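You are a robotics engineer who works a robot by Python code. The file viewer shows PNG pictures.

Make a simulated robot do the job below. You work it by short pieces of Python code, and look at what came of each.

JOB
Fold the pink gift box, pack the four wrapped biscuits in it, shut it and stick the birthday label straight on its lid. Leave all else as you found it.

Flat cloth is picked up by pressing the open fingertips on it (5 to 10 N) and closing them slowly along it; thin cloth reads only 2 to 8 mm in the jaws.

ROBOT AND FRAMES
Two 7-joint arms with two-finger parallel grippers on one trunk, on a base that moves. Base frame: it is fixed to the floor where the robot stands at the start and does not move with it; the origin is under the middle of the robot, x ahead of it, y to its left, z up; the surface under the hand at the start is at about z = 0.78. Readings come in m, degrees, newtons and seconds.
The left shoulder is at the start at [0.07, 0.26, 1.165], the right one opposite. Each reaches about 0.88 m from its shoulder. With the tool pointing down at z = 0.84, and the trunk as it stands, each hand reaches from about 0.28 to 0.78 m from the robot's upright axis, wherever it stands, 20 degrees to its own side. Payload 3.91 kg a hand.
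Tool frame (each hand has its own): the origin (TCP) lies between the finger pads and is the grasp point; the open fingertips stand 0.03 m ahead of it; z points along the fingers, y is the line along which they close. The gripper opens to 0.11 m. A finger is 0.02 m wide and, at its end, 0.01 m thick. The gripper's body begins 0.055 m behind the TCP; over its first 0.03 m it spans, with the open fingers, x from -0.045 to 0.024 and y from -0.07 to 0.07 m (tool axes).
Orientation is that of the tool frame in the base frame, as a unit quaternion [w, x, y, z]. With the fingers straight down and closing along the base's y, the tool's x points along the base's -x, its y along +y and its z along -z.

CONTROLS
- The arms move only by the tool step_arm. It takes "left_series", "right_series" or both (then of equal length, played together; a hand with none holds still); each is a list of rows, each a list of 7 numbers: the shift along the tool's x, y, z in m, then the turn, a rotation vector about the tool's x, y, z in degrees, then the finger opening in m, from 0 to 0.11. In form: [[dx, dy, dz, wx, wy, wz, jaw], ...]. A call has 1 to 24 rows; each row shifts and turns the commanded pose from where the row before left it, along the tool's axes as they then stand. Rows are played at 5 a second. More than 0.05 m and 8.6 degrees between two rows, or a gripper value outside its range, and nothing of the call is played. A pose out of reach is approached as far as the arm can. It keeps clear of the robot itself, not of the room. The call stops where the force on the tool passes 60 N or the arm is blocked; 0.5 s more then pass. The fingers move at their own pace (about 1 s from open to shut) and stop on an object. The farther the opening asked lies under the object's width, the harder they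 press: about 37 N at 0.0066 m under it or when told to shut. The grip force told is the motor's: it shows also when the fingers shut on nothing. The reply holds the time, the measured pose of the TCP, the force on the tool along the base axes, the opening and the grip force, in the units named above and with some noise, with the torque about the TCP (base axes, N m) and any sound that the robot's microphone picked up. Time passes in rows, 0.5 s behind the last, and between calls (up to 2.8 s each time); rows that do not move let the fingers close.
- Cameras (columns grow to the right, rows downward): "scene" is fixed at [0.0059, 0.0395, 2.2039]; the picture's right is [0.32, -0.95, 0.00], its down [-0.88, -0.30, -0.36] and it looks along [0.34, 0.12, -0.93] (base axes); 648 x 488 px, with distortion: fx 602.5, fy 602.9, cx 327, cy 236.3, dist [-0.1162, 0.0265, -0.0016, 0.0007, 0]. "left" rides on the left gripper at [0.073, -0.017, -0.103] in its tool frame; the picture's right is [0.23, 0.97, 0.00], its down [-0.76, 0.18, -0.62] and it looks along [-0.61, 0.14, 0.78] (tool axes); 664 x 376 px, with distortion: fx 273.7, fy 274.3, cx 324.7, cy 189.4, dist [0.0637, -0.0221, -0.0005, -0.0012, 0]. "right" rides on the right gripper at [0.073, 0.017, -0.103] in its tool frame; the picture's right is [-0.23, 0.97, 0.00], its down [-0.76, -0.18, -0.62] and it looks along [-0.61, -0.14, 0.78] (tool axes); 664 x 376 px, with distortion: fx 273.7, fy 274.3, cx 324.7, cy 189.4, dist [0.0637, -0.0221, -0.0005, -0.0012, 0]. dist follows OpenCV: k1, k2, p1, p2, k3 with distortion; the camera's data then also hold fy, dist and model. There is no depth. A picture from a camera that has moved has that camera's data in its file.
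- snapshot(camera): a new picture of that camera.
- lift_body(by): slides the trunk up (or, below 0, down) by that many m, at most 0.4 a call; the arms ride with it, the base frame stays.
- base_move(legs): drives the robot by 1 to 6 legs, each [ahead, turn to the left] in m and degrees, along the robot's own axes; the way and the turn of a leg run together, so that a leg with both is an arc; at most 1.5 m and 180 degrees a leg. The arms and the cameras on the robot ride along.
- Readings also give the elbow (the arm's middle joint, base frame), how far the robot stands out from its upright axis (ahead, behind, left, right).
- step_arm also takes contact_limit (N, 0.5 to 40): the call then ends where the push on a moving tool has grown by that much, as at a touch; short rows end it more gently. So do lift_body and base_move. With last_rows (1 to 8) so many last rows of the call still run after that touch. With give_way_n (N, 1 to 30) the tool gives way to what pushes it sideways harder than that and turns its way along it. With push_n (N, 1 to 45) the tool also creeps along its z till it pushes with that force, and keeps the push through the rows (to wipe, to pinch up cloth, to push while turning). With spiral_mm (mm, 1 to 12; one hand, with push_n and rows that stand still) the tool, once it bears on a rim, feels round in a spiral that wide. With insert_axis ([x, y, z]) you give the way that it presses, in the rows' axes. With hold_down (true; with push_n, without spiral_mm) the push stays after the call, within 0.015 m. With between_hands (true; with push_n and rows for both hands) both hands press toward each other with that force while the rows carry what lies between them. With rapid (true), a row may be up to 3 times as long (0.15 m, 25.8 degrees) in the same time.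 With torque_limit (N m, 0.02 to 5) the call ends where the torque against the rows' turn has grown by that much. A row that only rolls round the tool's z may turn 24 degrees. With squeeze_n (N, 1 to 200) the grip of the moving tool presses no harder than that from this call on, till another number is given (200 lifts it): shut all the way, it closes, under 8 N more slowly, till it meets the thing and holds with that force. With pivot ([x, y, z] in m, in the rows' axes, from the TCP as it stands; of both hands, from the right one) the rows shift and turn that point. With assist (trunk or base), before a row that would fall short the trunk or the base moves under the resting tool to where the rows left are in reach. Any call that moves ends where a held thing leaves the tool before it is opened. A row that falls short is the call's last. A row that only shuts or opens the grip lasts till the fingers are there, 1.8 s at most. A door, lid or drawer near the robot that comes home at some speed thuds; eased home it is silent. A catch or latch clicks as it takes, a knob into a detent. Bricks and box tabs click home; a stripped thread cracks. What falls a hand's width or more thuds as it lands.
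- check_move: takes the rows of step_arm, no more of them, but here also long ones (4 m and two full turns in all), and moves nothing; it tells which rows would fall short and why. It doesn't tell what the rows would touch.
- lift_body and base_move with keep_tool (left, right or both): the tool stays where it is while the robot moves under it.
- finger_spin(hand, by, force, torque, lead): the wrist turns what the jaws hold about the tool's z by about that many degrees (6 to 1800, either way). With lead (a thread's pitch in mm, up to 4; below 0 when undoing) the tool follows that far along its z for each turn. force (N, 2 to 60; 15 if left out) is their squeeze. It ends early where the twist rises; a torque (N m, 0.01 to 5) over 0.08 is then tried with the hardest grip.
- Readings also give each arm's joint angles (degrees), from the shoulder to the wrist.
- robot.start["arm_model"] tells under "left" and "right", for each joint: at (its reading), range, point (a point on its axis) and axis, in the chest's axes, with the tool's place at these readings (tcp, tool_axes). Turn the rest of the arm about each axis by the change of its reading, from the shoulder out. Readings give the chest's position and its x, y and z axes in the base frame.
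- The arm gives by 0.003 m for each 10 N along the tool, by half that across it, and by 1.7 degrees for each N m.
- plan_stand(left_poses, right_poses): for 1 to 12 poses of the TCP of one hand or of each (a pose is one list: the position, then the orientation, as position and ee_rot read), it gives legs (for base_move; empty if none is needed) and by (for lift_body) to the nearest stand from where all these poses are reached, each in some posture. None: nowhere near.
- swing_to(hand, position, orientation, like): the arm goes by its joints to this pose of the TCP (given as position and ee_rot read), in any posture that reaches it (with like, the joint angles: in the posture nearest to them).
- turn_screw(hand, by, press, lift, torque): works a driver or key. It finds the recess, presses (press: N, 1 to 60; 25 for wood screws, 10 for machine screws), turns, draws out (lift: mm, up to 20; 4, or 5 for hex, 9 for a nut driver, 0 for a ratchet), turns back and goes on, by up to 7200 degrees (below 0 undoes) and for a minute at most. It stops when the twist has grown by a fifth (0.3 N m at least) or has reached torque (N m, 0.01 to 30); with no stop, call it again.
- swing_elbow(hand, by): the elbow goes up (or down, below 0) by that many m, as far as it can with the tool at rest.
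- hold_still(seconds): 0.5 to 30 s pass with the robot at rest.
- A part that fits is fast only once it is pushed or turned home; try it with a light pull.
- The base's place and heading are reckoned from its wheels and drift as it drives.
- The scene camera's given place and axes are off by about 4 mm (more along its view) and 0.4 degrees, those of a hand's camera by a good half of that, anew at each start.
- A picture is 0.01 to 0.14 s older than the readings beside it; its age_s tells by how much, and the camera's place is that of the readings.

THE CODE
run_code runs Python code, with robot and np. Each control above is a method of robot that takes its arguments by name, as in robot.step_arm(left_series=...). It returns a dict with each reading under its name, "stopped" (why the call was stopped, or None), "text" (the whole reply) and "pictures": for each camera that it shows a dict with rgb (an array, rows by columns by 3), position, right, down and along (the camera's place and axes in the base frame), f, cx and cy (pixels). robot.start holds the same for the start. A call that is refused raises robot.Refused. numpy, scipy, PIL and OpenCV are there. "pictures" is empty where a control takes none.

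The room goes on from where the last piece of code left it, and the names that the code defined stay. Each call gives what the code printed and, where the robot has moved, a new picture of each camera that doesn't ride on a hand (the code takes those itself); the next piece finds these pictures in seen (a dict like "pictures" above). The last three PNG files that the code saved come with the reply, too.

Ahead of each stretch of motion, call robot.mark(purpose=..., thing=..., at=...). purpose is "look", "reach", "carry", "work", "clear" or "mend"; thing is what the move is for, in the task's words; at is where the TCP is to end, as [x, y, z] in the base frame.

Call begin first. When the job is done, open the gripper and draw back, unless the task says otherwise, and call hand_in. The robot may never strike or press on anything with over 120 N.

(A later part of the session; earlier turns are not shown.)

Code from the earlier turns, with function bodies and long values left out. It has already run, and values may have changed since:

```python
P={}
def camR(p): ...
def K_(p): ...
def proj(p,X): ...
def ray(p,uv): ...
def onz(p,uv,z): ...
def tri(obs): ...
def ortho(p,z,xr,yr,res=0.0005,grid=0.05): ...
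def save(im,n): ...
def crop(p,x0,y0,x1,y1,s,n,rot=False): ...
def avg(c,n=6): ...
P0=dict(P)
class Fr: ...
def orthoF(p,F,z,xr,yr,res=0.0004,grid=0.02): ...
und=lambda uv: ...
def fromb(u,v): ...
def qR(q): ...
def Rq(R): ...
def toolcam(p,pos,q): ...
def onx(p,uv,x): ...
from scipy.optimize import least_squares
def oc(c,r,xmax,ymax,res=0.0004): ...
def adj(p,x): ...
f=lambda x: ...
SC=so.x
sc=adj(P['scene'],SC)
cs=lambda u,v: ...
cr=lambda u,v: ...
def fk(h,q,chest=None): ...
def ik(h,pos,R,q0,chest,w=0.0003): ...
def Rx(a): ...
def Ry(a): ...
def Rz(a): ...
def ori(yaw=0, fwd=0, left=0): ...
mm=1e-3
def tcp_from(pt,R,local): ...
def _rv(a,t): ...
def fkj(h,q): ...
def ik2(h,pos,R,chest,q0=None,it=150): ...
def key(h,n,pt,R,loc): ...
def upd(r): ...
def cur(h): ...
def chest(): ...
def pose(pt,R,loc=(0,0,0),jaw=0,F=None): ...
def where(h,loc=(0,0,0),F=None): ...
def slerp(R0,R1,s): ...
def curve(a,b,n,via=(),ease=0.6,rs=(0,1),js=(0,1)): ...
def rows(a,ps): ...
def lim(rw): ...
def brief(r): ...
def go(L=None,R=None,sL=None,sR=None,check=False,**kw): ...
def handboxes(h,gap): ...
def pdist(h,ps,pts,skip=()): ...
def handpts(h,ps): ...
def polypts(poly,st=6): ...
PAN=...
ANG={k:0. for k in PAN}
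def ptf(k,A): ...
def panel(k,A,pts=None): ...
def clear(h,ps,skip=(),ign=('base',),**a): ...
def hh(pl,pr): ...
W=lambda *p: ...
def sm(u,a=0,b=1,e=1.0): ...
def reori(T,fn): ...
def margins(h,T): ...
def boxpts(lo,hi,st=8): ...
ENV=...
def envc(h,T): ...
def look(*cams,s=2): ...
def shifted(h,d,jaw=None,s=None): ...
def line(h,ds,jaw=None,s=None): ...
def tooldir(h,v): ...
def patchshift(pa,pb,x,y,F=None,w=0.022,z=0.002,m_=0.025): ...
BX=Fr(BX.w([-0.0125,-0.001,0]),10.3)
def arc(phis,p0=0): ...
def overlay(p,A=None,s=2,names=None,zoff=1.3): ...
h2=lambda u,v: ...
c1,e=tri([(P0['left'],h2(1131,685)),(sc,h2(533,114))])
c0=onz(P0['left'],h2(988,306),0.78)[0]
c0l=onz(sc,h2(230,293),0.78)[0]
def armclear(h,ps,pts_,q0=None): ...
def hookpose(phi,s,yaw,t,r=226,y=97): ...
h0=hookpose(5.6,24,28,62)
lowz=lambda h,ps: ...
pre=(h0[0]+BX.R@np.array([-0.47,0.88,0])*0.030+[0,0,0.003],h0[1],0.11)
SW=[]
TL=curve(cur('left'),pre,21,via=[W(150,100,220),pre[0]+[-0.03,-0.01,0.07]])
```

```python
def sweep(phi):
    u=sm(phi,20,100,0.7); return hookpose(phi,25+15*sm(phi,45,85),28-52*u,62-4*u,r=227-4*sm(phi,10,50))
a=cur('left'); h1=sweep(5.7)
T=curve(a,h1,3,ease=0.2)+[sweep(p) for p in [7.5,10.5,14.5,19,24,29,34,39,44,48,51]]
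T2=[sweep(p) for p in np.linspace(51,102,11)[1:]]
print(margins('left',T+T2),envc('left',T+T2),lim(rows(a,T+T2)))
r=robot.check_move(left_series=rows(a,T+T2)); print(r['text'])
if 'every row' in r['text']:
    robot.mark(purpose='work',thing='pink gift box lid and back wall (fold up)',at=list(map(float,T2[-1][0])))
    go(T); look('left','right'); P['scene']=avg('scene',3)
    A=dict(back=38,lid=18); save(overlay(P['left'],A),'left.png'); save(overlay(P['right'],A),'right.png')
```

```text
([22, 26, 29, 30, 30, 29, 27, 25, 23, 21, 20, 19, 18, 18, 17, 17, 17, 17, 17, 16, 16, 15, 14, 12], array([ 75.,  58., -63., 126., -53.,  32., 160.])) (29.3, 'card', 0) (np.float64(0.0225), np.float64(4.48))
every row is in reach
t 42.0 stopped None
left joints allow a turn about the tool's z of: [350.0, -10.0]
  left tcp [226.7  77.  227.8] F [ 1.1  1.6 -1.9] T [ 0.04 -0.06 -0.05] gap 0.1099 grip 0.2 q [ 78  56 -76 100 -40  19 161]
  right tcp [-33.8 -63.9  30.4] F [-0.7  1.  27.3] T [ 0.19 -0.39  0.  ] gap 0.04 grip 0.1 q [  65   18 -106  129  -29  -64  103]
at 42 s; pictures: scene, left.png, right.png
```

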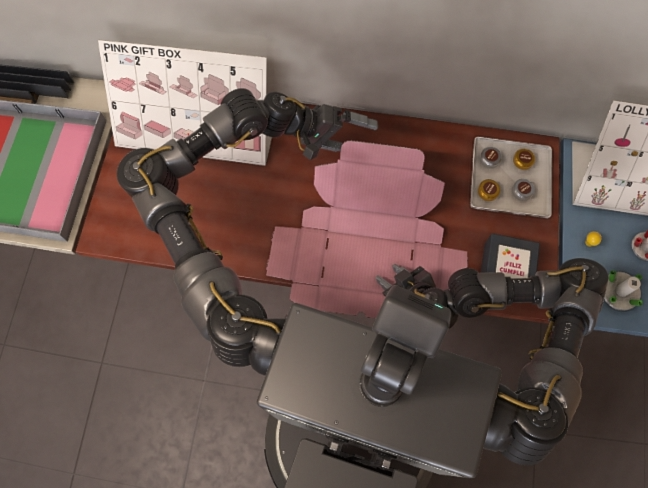

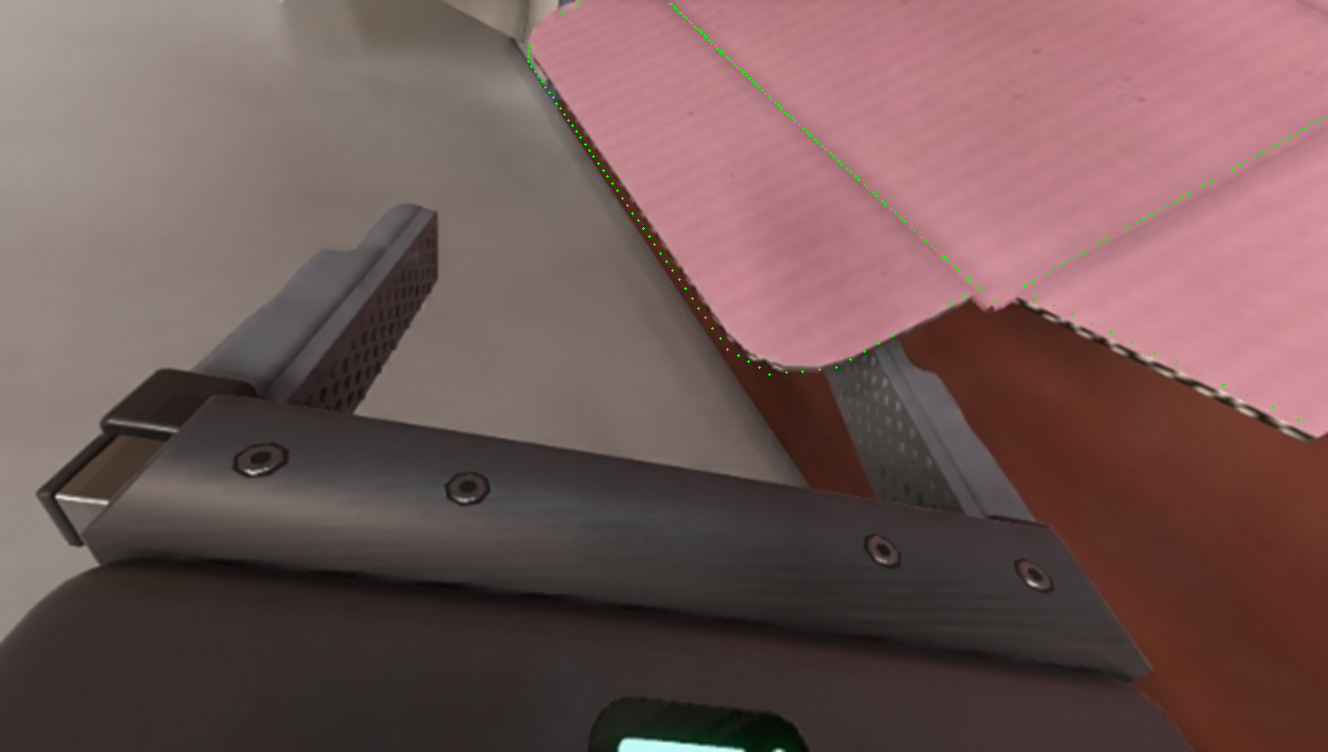

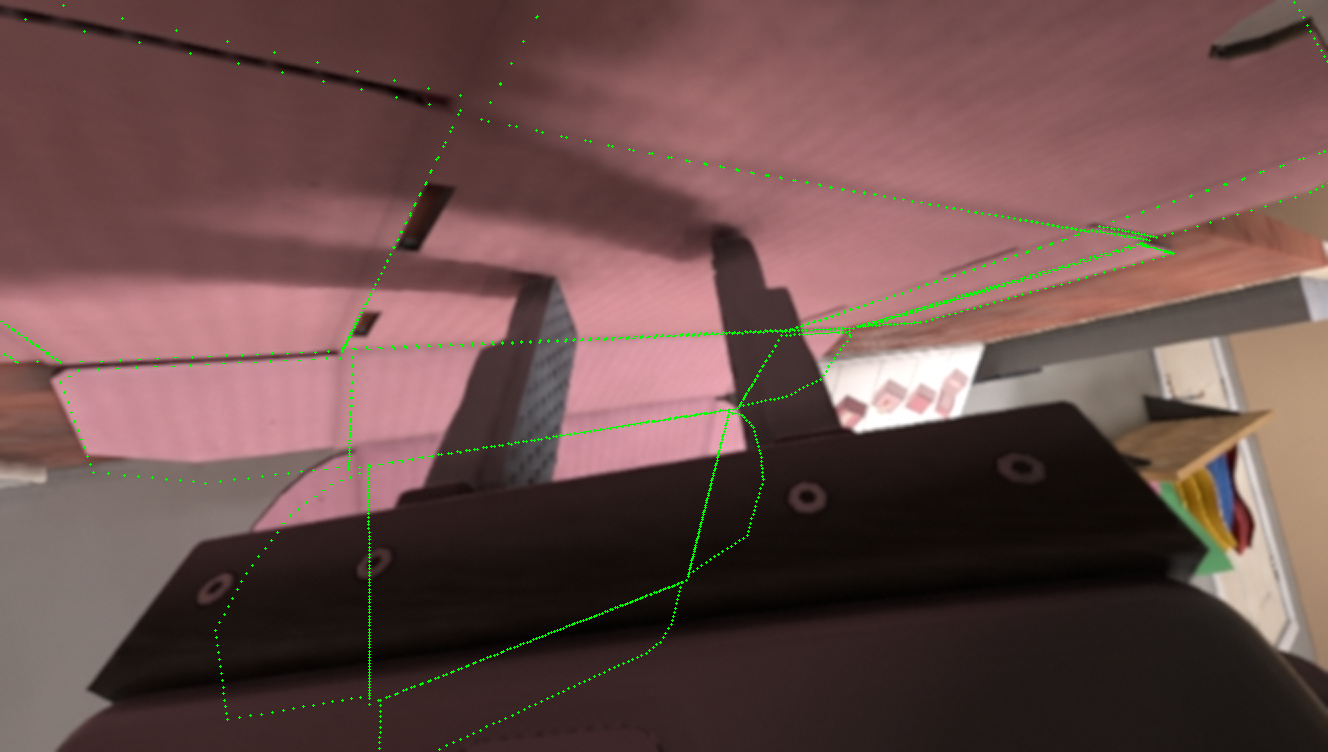

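```python
def fit(obs,free,A0=None,movebox=False,pr=True):
    global BX
    A0=dict(ANG,**(A0 or {})); B0=BX
    def f(x):
        global BX
        A=dict(A0,**dict(zip(free,x)))
        if movebox: BX=Fr(B0.w([x[-3]*mm,x[-2]*mm,0]),B0.yaw+x[-1])
        o=[(proj(p,panel(k,A,np.array([[pt[0],pt[1],pt[2] if len(pt)>2 else 1.3]],float)))[0]-uv) for p,uv,k,pt in obs]
        BX=B0
        return np.r_[np.concatenate(o),(x[:len(free)]-[A0[k] for k in free])*0.002]
    s=least_squares(f,np.r_[[A0[k] for k in free],[0,0,0] if movebox else []])
    if pr: print({k:round(float(v),1) for k,v in zip(free,s.x)},s.x[len(free):].round(2),'res',s.fun[:2*len(obs)].round(1))
    return dict(zip(free,s.x)),s.x[len(free):]
Lp,Rp=P['left'],P['right']
A,_=fit([(Rp,h2(88,456),'bearR',(117,-177)),(Rp,h2(190,461),'bearR',(130,-152)),(Rp,h2(340,447),'back',(135,-109)),(Lp,h2(992,306),'lid',(275,102)),(Lp,h2(1313,432),'wingL',(249,155))],['back','lid'],dict(back=30,lid=30))
save(overlay(Lp,A),'left.png'); save(overlay(adj(P['scene'],SC),A,4)[450:1350,950:2000],'c.png')
```

```text
{'back': 28.7, 'lid': 28.9} [] res [ 3.4 -1.4  7.3  0.1  2.1  1.2  1.   2.3  1.5  0.7]
at 42 s; pictures: left.png, c.png
```

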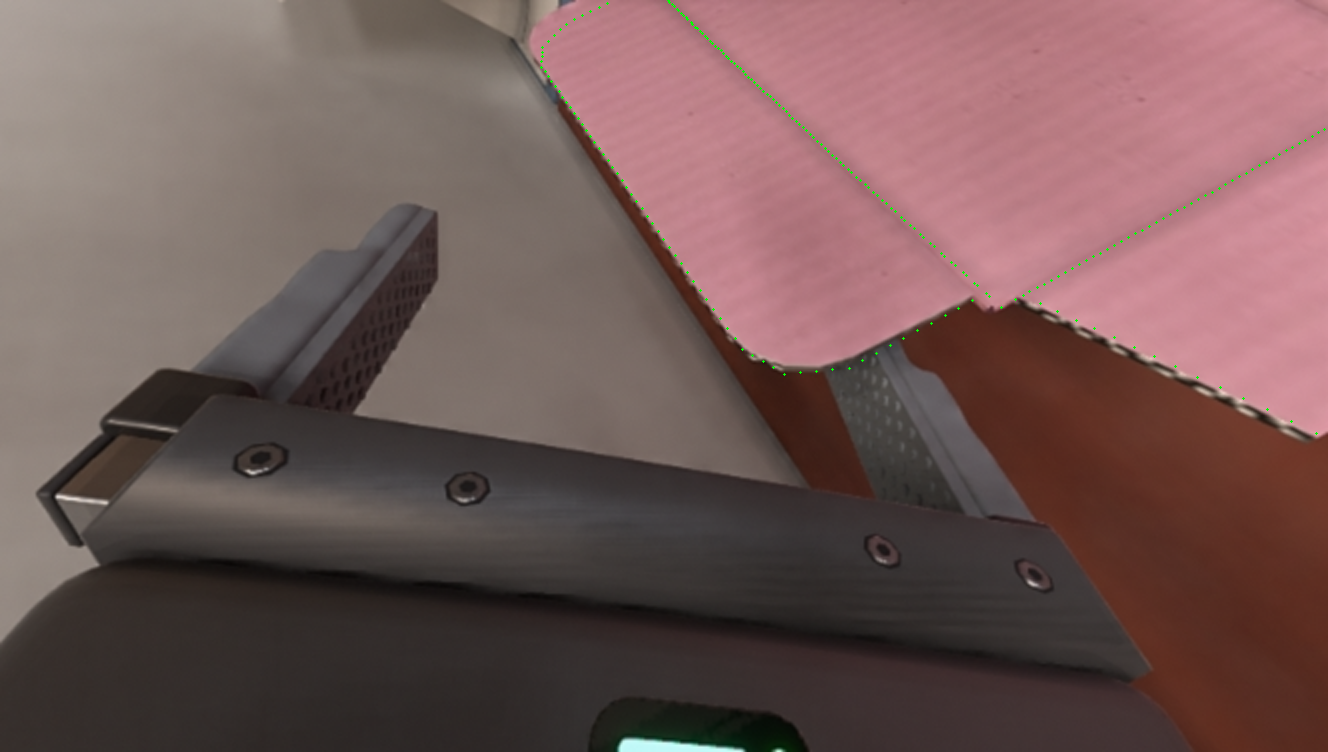

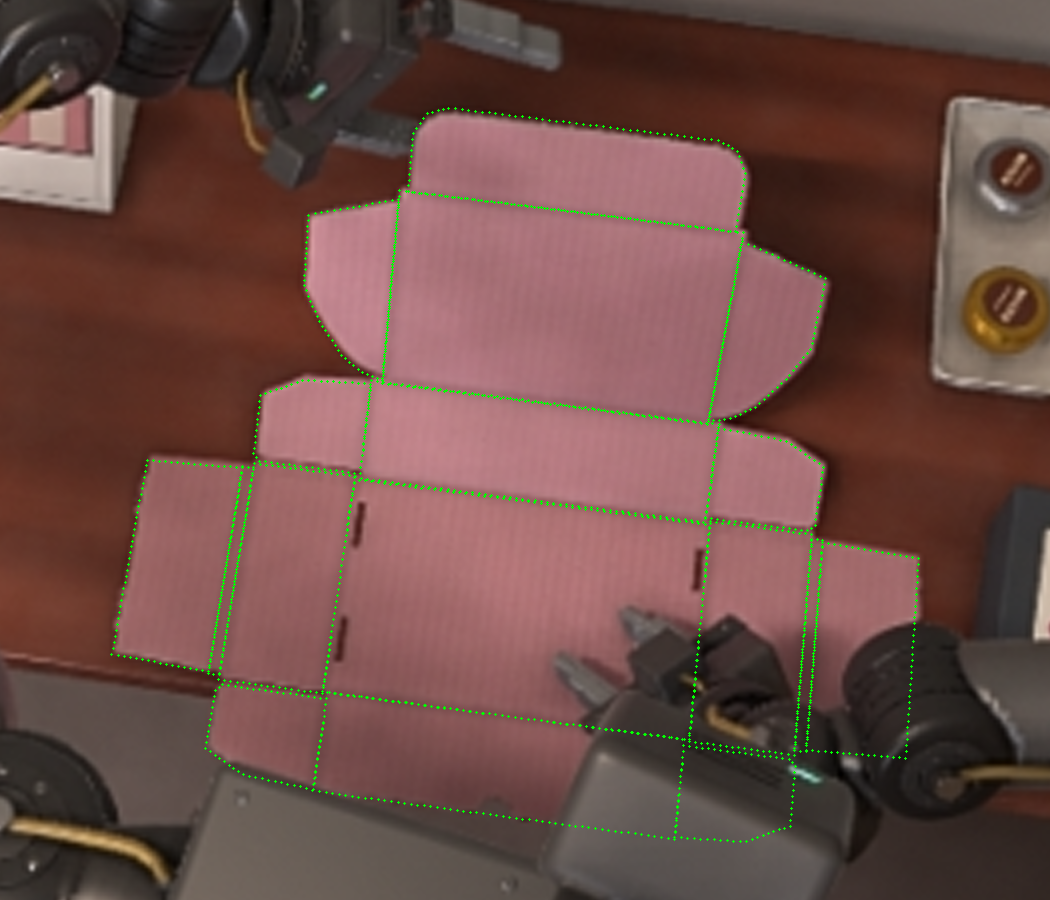

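```python
def sweep(phi):
    u=sm(phi,20,100,0.7); return hookpose(phi,25+12*sm(phi,45,85),28-52*u,62-4*u,r=223)
T=[sweep(p) for p in [53.5,57.5,62,66.5,71,74.5,76]]
go(T); look('left','right'); P['scene']=avg('scene',3)
A=dict(back=52,lid=31); save(overlay(P['left'],A),'left.png'); save(overlay(P['right'],A),'right.png')
```

```text
t 43.8 stopped None
left joints allow a turn about the tool's z of: [340.0, -10.0]
  left tcp [130.9  61.3 261.3] F [ 0.8 -0.3 -0.4] T [-0.01 -0.12  0.  ] gap 0.1099 grip 0.1 q [ 84  56 -76 109 -47  32 157]
  right tcp [-33.9 -63.9  30.4] F [-0.2  0.7 27.8] T [ 0.21 -0.38  0.02] gap 0.04 grip 0.1 q [  65   18 -106  129  -29  -64  102]
at 44 s; pictures: scene, left.png, right.png
```

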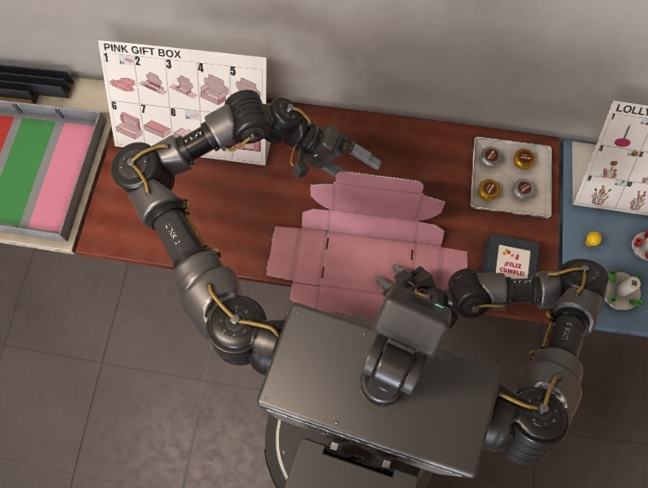

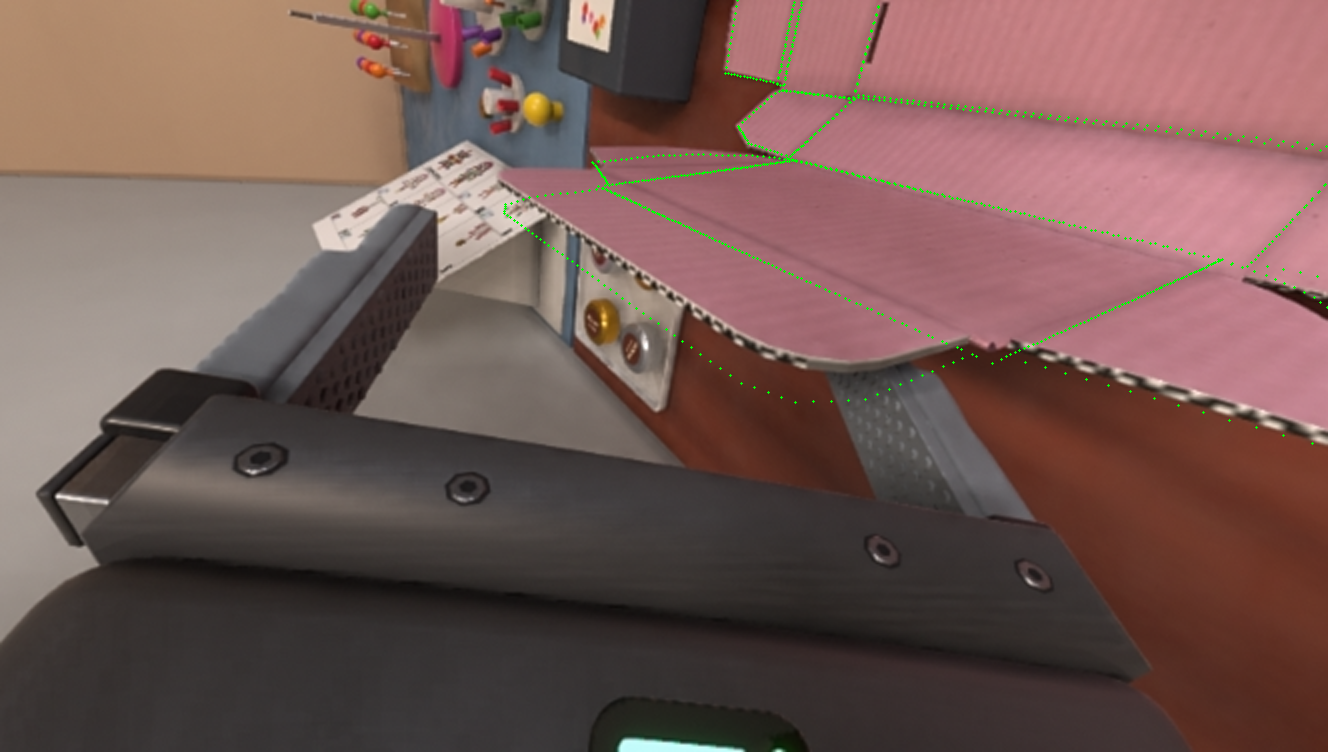

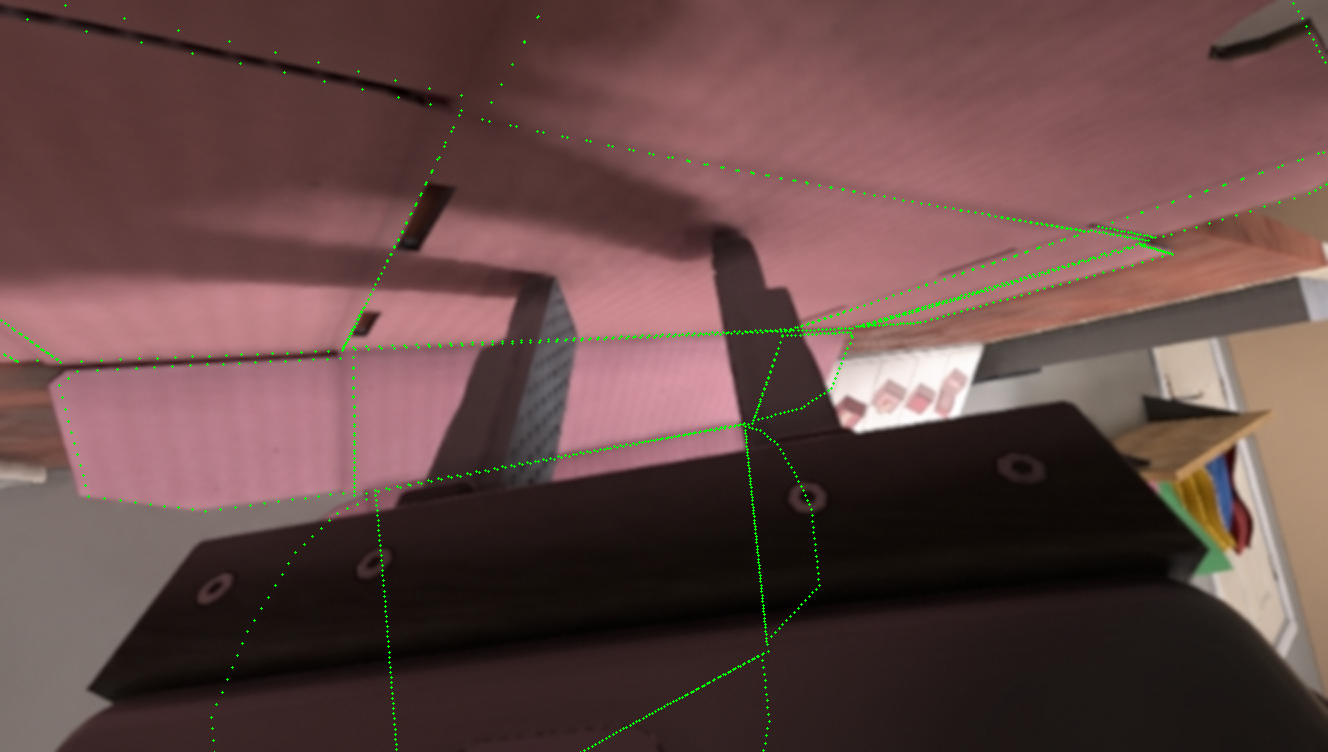

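```python
def sweep(phi,dy=0,yaw=None):
    u=sm(phi,20,100,0.7); return hookpose(phi,37,(28-52*u-0.4*max(0,phi-100)) if yaw is None else yaw,62-4*u,r=223,y=97+dy)
T1=[sweep(p) for p in [78.5,83,88,93,98,102.5,106,108]]
print(margins('left',T1),envc('left',T1))
print(clear('left',T1[-1],back=82,lid=40),clear('right',cur('right'),back=84,lid=42,ign=('base','front','sideR','fearR')),hh(T1[-1],cur('right')))
# pinch pose on left wing
def lidframe(b,l):
    hp=np.array([73+62.5*np.cos(np.radians(b)),0,1.3+62.5*np.sin(np.radians(b))]); a=np.radians(b+l)
    return hp,np.array([np.cos(a),0,np.sin(a)])
def wingpose(b,l,jaw,d=36,y=113,t=65,out=0,dz=0):
    hp,u=lidframe(b,l); R=Ry(90-(b+l))@ori(-90,0,-t)
    return pose(hp+u*d+[0,y,dz]-R[:,2]*out,R,[0,0,30],jaw)
for b,l in[(58,16),(90,-10),(120,-35)]:
    p=wingpose(b,l,3); print(b,l,armclear('left',p,ENV['card']),envc('left',[p]),clear('left',p,skip=('f+','f-','F+','F-'),back=b,lid=l),hh(p,cur('right')))
p=wingpose(58,16,60,out=60); print(armclear('left',p,ENV['card']),envc('left',[p]),BX.l(p[0]))
```

```text
([15, 15, 15, 14, 13, 12, 12, 12], array([ 78.,  60., -68., 130., -50.,  33., 160.])) (170.4, 'card', 0)
[(-3.8, 'f+', 'tuck'), (5.5, 'f+', 'lid')] [(38.1, 'body', 'wingR'), (41.0, 'body', 'lid')] (np.float64(149.5), 'f+')
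58 16 (array([ 72.,  65., -98., 102., -21.,  38.,  68.]), 42, 162, array([111., 360., 231.]), array([-47., 506., 324.])) (102.9, 'card', 0) [(16.1, 'body', 'wingL'), (68.1, 'cam', 'inL')] (np.float64(206.6), 'f-')
90 -10 (array([ 72.,  70., -99., 113., -19.,  30.,  64.]), 31, 205, array([ 69., 366., 240.]), array([-74., 527., 332.])) (143.1, 'card', 0) [(16.1, 'body', 'wingL'), (69.0, 'body', 'lid')] (np.float64(188.2), 'f-')
120 -35 (array([  69.,   74., -100.,  120.,  -16.,   24.,   58.]), 24, 235, array([ 31., 370., 231.]), array([-95., 540., 331.])) (174.3, 'card', 0) [(16.1, 'body', 'wingL'), (61.0, 'cam', 'inL')] (np.float64(168.9), 'f-')
(array([  77.,   70., -100.,   99.,  -26.,   46.,   65.]), 45, 174, array([112., 406., 259.]), array([-69., 526., 345.])) (96.5, 'card', 0) [0.12652694 0.1945677  0.12547063]
at 44 s; pictures: none, as the robot has not moved
```

```python
go(T1); look('left','right'); P['scene']=avg('scene',3)
A=dict(back=82,lid=40); save(overlay(P['left'],A),'left.png'); save(overlay(P['right'],A),'right.png')
```

```text
t 45.8 stopped None
left joints allow a turn about the tool's z of: [330.0, -10.0]
  left tcp [ -2.   60.7 255.4] F [ 0.7 -0.2  0.3] T [-0.01 -0.11 -0.01] gap 0.1099 grip 0.1 q [ 82  60 -75 130 -46  33 160]
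  right tcp [-34.  -63.9  30.4] F [-0.1  0.2 28.9] T [ 0.15 -0.36 -0.03] gap 0.04 grip 0.0 q [  65   19 -106  129  -28  -64  101]
at 46 s; pictures: scene, left.png, right.png
```

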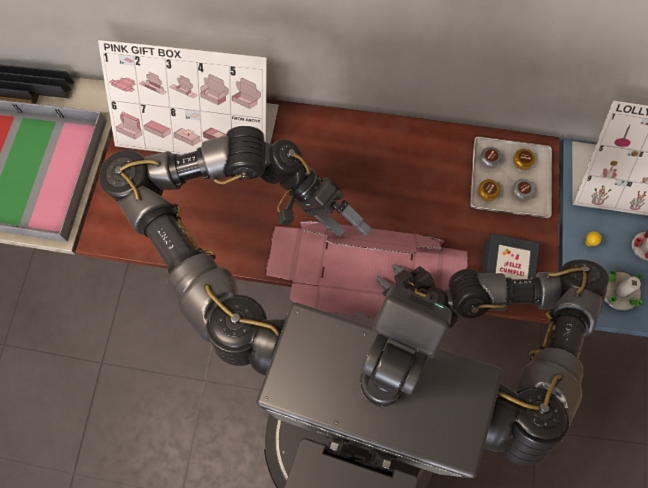

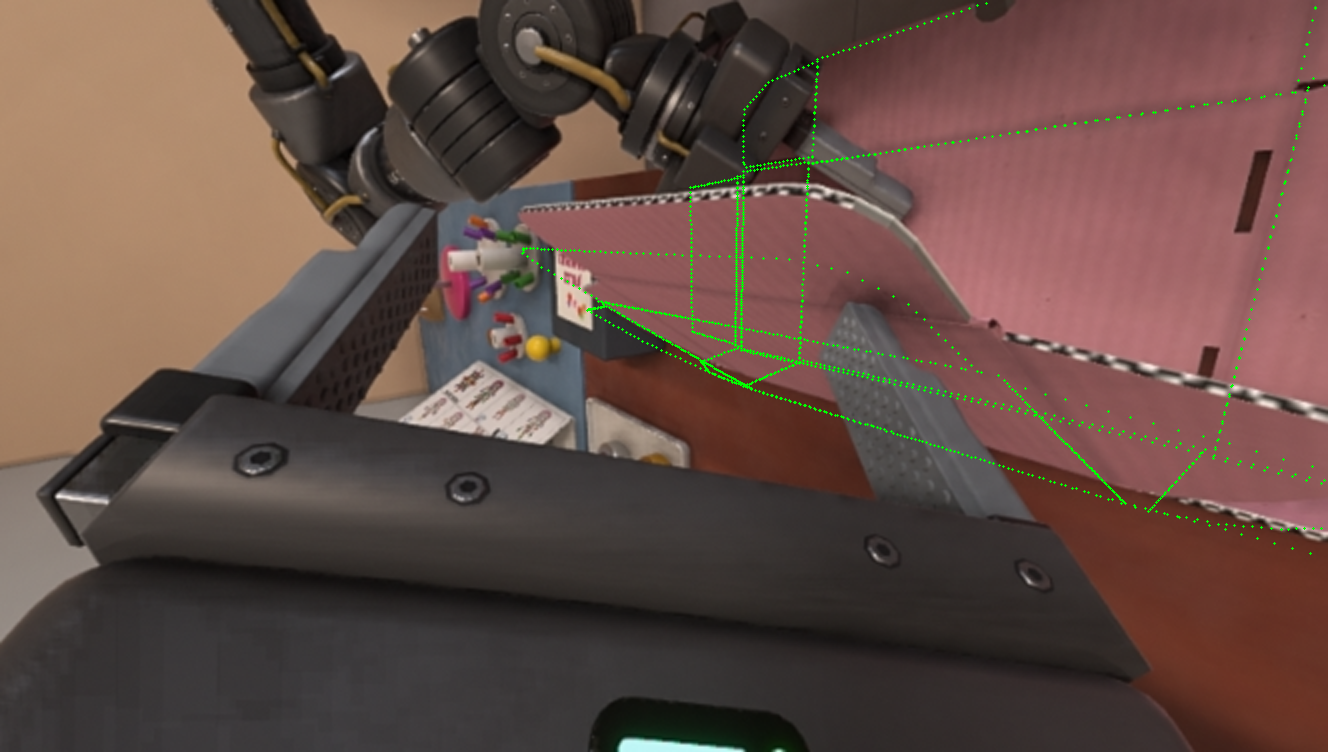

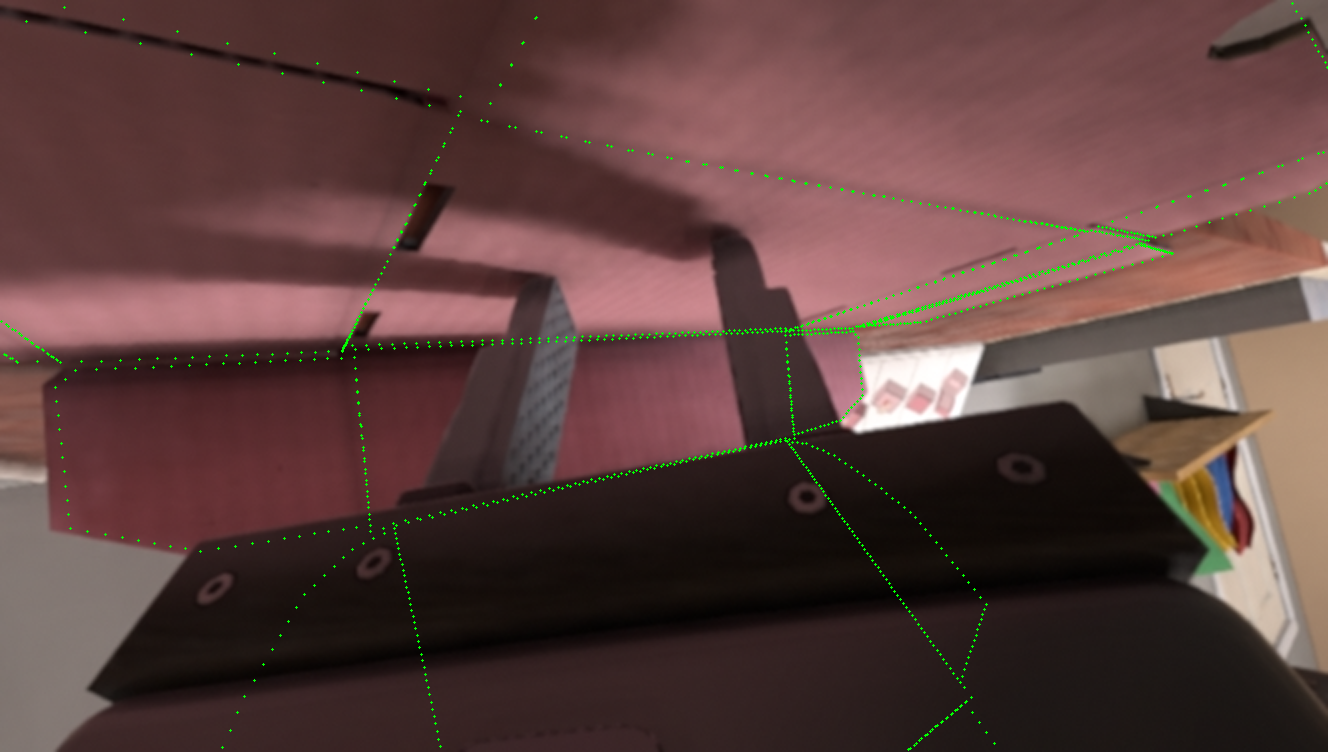

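```python
def sw2(phi,dy,r): return hookpose(phi,37,-26,58,r=r,y=97+dy)
Ta=[sw2(105,0,223),sw2(98,2,224),sw2(90,6,226),sw2(82,16,228),sw2(75,34,230),sw2(70,58,229),sw2(67,85,222)]
pp=wingpose(62,18,60,out=75)
Tb=curve(Ta[-1],pp,14,via=[Ta[-1][0]+BX.R@np.array([0,0.06,-0.02])],ease=0.3)
T=Ta+Tb
print(margins('left',T),envc('left',T),lim(rows(cur('left'),T)))
for b,l in[(50,15),(62,18),(70,25)]: print([clear('left',p,back=b,lid=l)[0][0] for p in T[4:]])
```

```text
([12, 15, 19, 25, 30, 32, 33, 35, 36, 37, 38, 39, 40, 41, 42, 42, 41, 41, 40, 40, 40], array([  78.,   74., -100.,  103.,  -25.,   43.,   61.])) (96.8, 'card', 6) (np.float64(0.0333), np.float64(5.84))
[37.9, 26.6, 23.0, 24.4, 24.6, 24.9, 25.7, 26.9, 27.6, 27.2, 26.3, 24.5, 22.5, 22.3, 22.3, 22.2, 21.8]
[1.4, 20.2, 28.4, 31.9, 32.5, 35.2, 40.0, 44.2, 47.2, 49.6, 43.3, 36.5, 31.4, 30.6, 33.2, 35.1, 36.4]
[37.7, 49.5, 53.3, 51.5, 50.1, 50.2, 51.1, 53.3, 56.3, 45.9, 34.6, 25.4, 20.6, 16.9, 18.6, 20.7, 21.8]
at 46 s; pictures: none, as the robot has not moved
```

```python
robot.mark(purpose='reach',thing='pink gift box lid side flap',at=list(map(float,wingpose(62,18,3)[0])))
go(T); look('left','right'); P['scene']=avg('scene',3)
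A=dict(back=60,lid=20); save(overlay(P['left'],A),'left.png'); save(overlay(P['right'],A),'right.png'); save(overlay(adj(P['scene'],SC),A,4)[450:1350,950:2000],'c.png')
```

```text
t 50.6 stopped None
left joints allow a turn about the tool's z of: [240.0, -110.0]
  left tcp [114.1 208.6 137.7] F [ 0.7  0.4 -0.3] T [-0.03  0.04 -0.04] gap 0.06 grip 0.0 q [ 75  74 -95 104 -28  44  60]
  right tcp [-34.1 -64.   30.4] F [-0.9 -0.4 28.6] T [ 0.17 -0.38 -0.02] gap 0.04 grip 0.0 q [  65   18 -106  129  -29  -64  103]
at 51 s; pictures: scene, left.png, right.png, c.png
```

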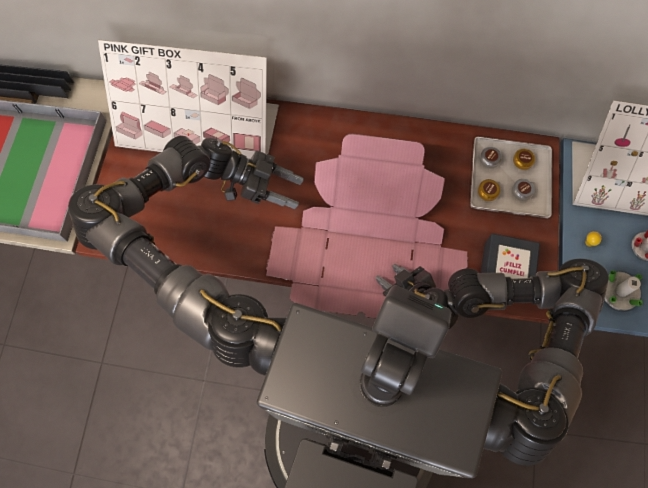

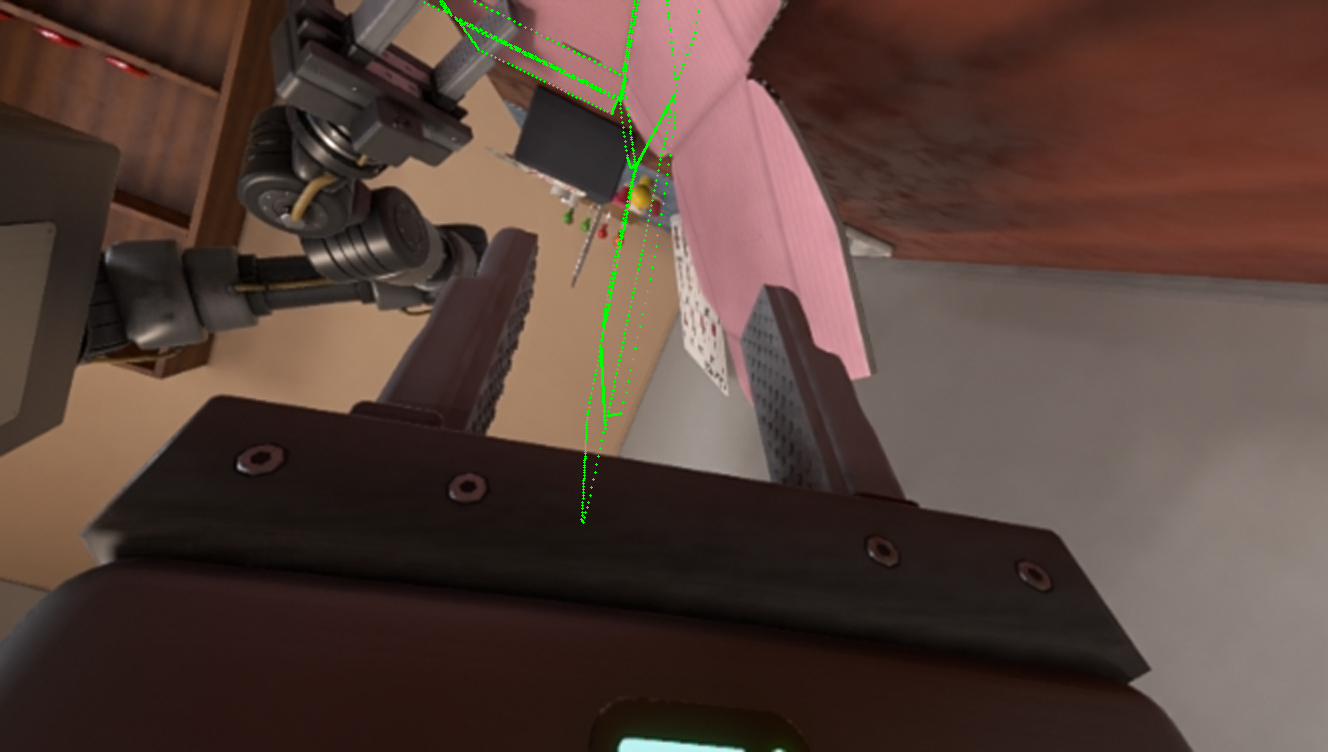

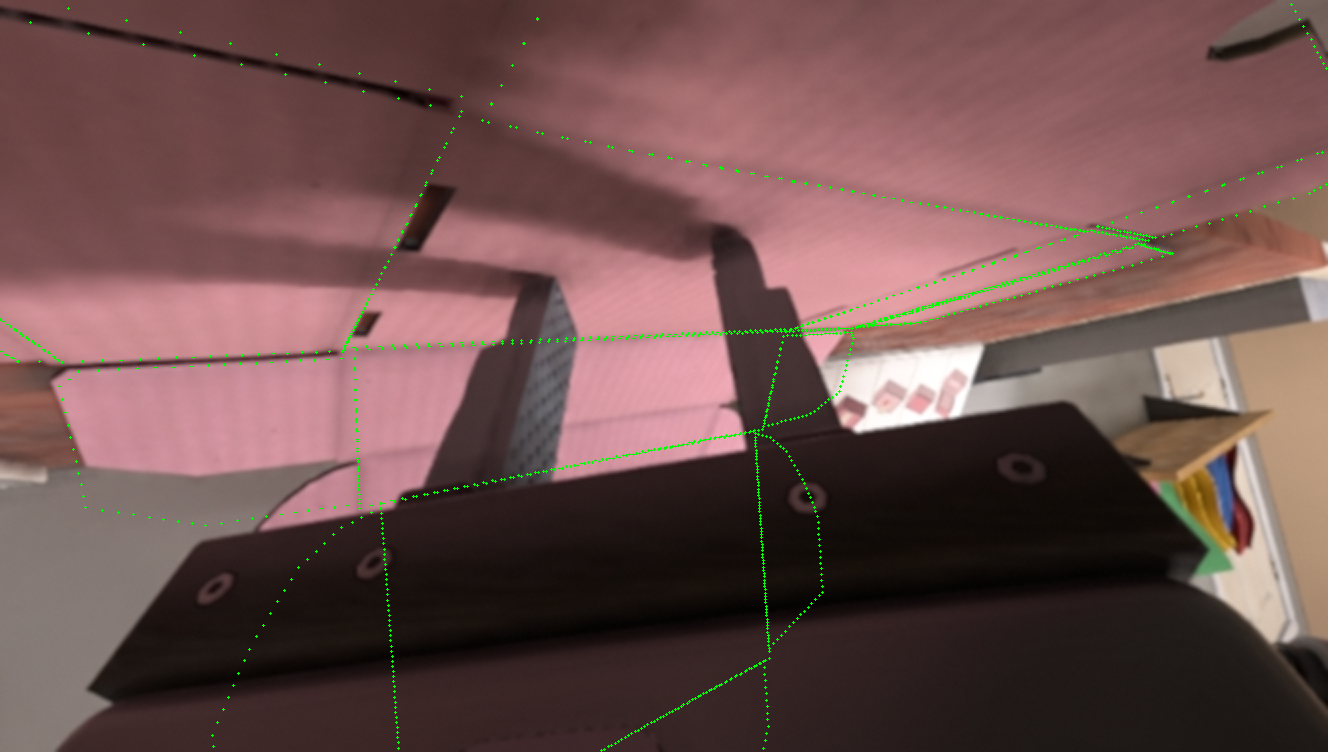

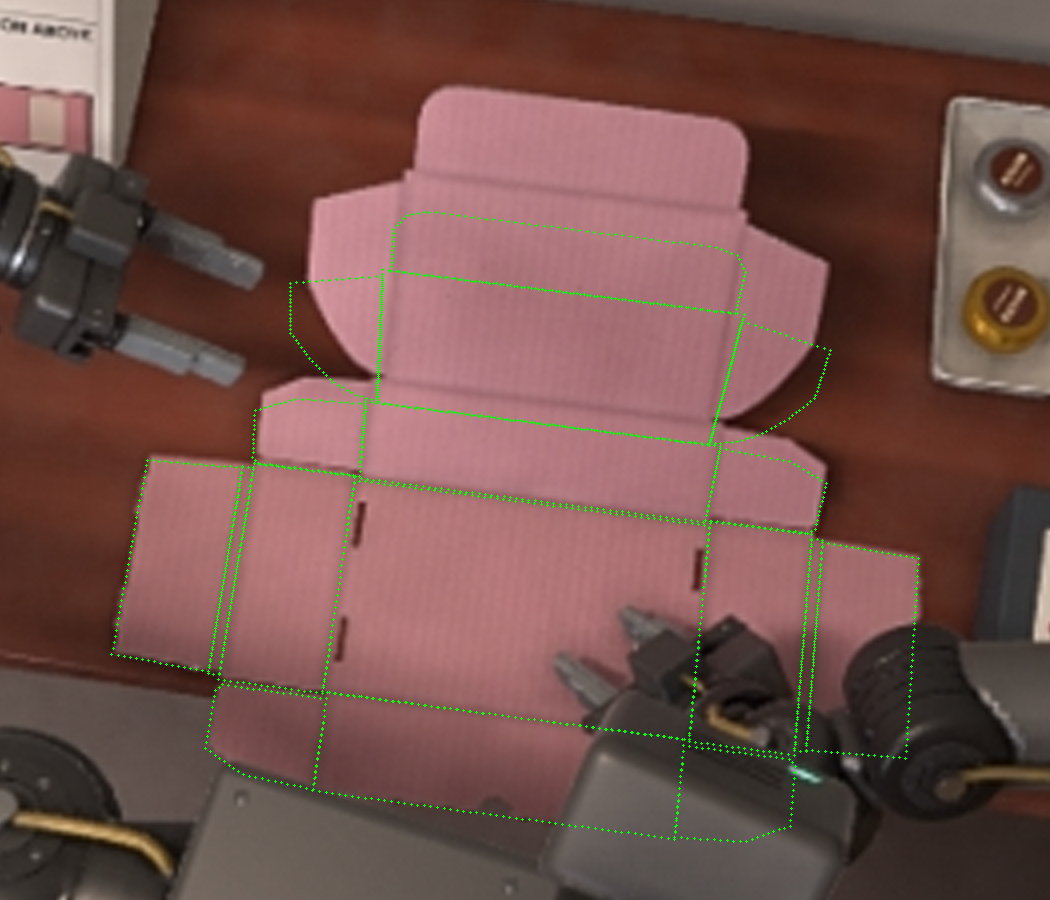

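```python
Lp,Rp=P['left'],P['right']; Sp=adj(P['scene'],SC)
s4=lambda u,v:((u+950+.5)/4-.5,(v+450+.5)/4-.5)
A,_=fit([(Rp,h2(86,465),'bearR',(117,-177)),(Rp,h2(350,461),'back',(135,-109)),(Rp,h2(720,404),'lid',(135,102)),(Lp,h2(750,78),'back',(135,107)),(Lp,h2(866,376),'wingL',(249,155)),(Sp,s4(314,200),'wingL',(249,155)),(Sp,s4(828,264),'wingR',(249,-155)),(Sp,s4(746,214),'lid',(274,-102))],['back','lid'],dict(back=35,lid=12))
save(overlay(Lp,A),'left.png'); save(overlay(Sp,A,4)[450:1350,950:2000],'c.png')
```

```text
{'back': 34.9, 'lid': 14.5} [] res [ 4.4  0.1 -1.4  0.7  3.   0.6 -3.  -5.8 -0.1 -1.3 -0.8  0.8 -0.6  0.7
 -0.6  0.7]
at 51 s; pictures: left.png, c.png
```

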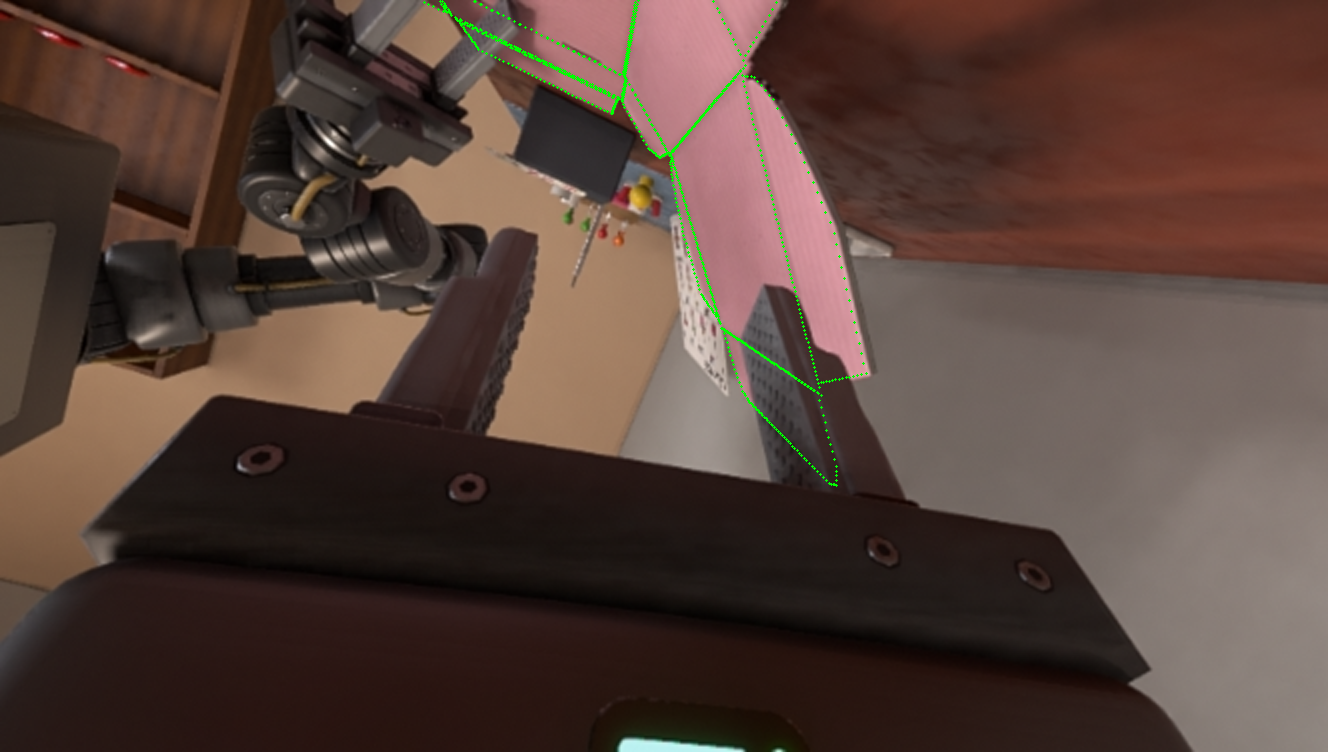

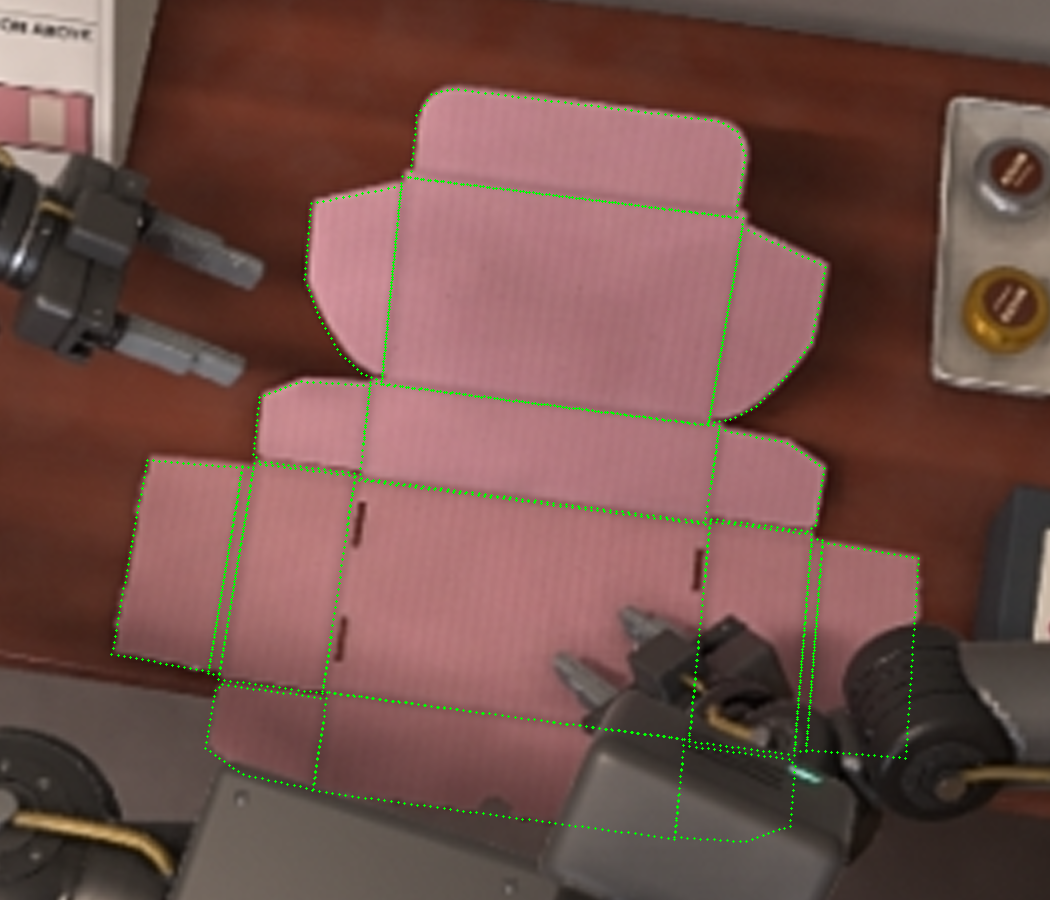

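```python
ANG.update(back=35.,lid=14.5)
pg=wingpose(35,14.5,30); pin=wingpose(35,14.5,36,out=50)
T=curve(cur('left'),pg,10,via=[wingpose(35,14.5,36,out=70)[0],wingpose(35,14.5,36,out=45)[0]],rs=(0,0.6))
print(lowz('left',pg),envc('left',T),armclear('left',pg,ENV['card']),[clear('left',p)[0] for p in T],lim(rows(cur('left'),T)))
if min(clear('left',p)[0][0] for p in T)>5 and envc('left',T)[0]>20 and lowz('left',pg)>10:
    robot.mark(purpose='reach',thing='pink gift box lid side flap',at=list(map(float,pg[0])))
    go(T); look('left'); save(overlay(P['left']),'left.png')
```

```text
33.1 (21.8, 'card', 6) (array([ 70.,  54., -98.,  82., -29.,  57.,  81.]), 49, 89, array([176., 347., 197.]), array([ -2., 458., 299.])) [(33.0, 'f+', 'wingL'), (21.7, 'f+', 'wingL'), (15.2, 'f+', 'wingL'), (11.4, 'f+', 'wingL'), (14.2, 'f+', 'wingL'), (17.7, 'f+', 'wingL'), (18.8, 'f+', 'wingL'), (17.8, 'F-', 'wingL'), (16.1, 'F-', 'wingL'), (14.6, 'F-', 'wingL')] (np.float64(0.0157), np.float64(5.01))
t 53.0 stopped None
left joints allow a turn about the tool's z of: [290.0, -120.0]
  left tcp [156.2 141.   73.3] F [ 0.3 -0.3 -0.1] T [ 0.03 -0.05  0.  ] gap 0.0298 grip 0.0 q [ 69  54 -95  81 -31  57  80]
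  right tcp [-34.  -64.1  30.4] F [-0.  -0.8 27.9] T [ 0.19 -0.4  -0.01] gap 0.04 grip 0.0 q [  65   18 -106  129  -29  -64  103]
at 53 s; pictures: scene, left.png
```

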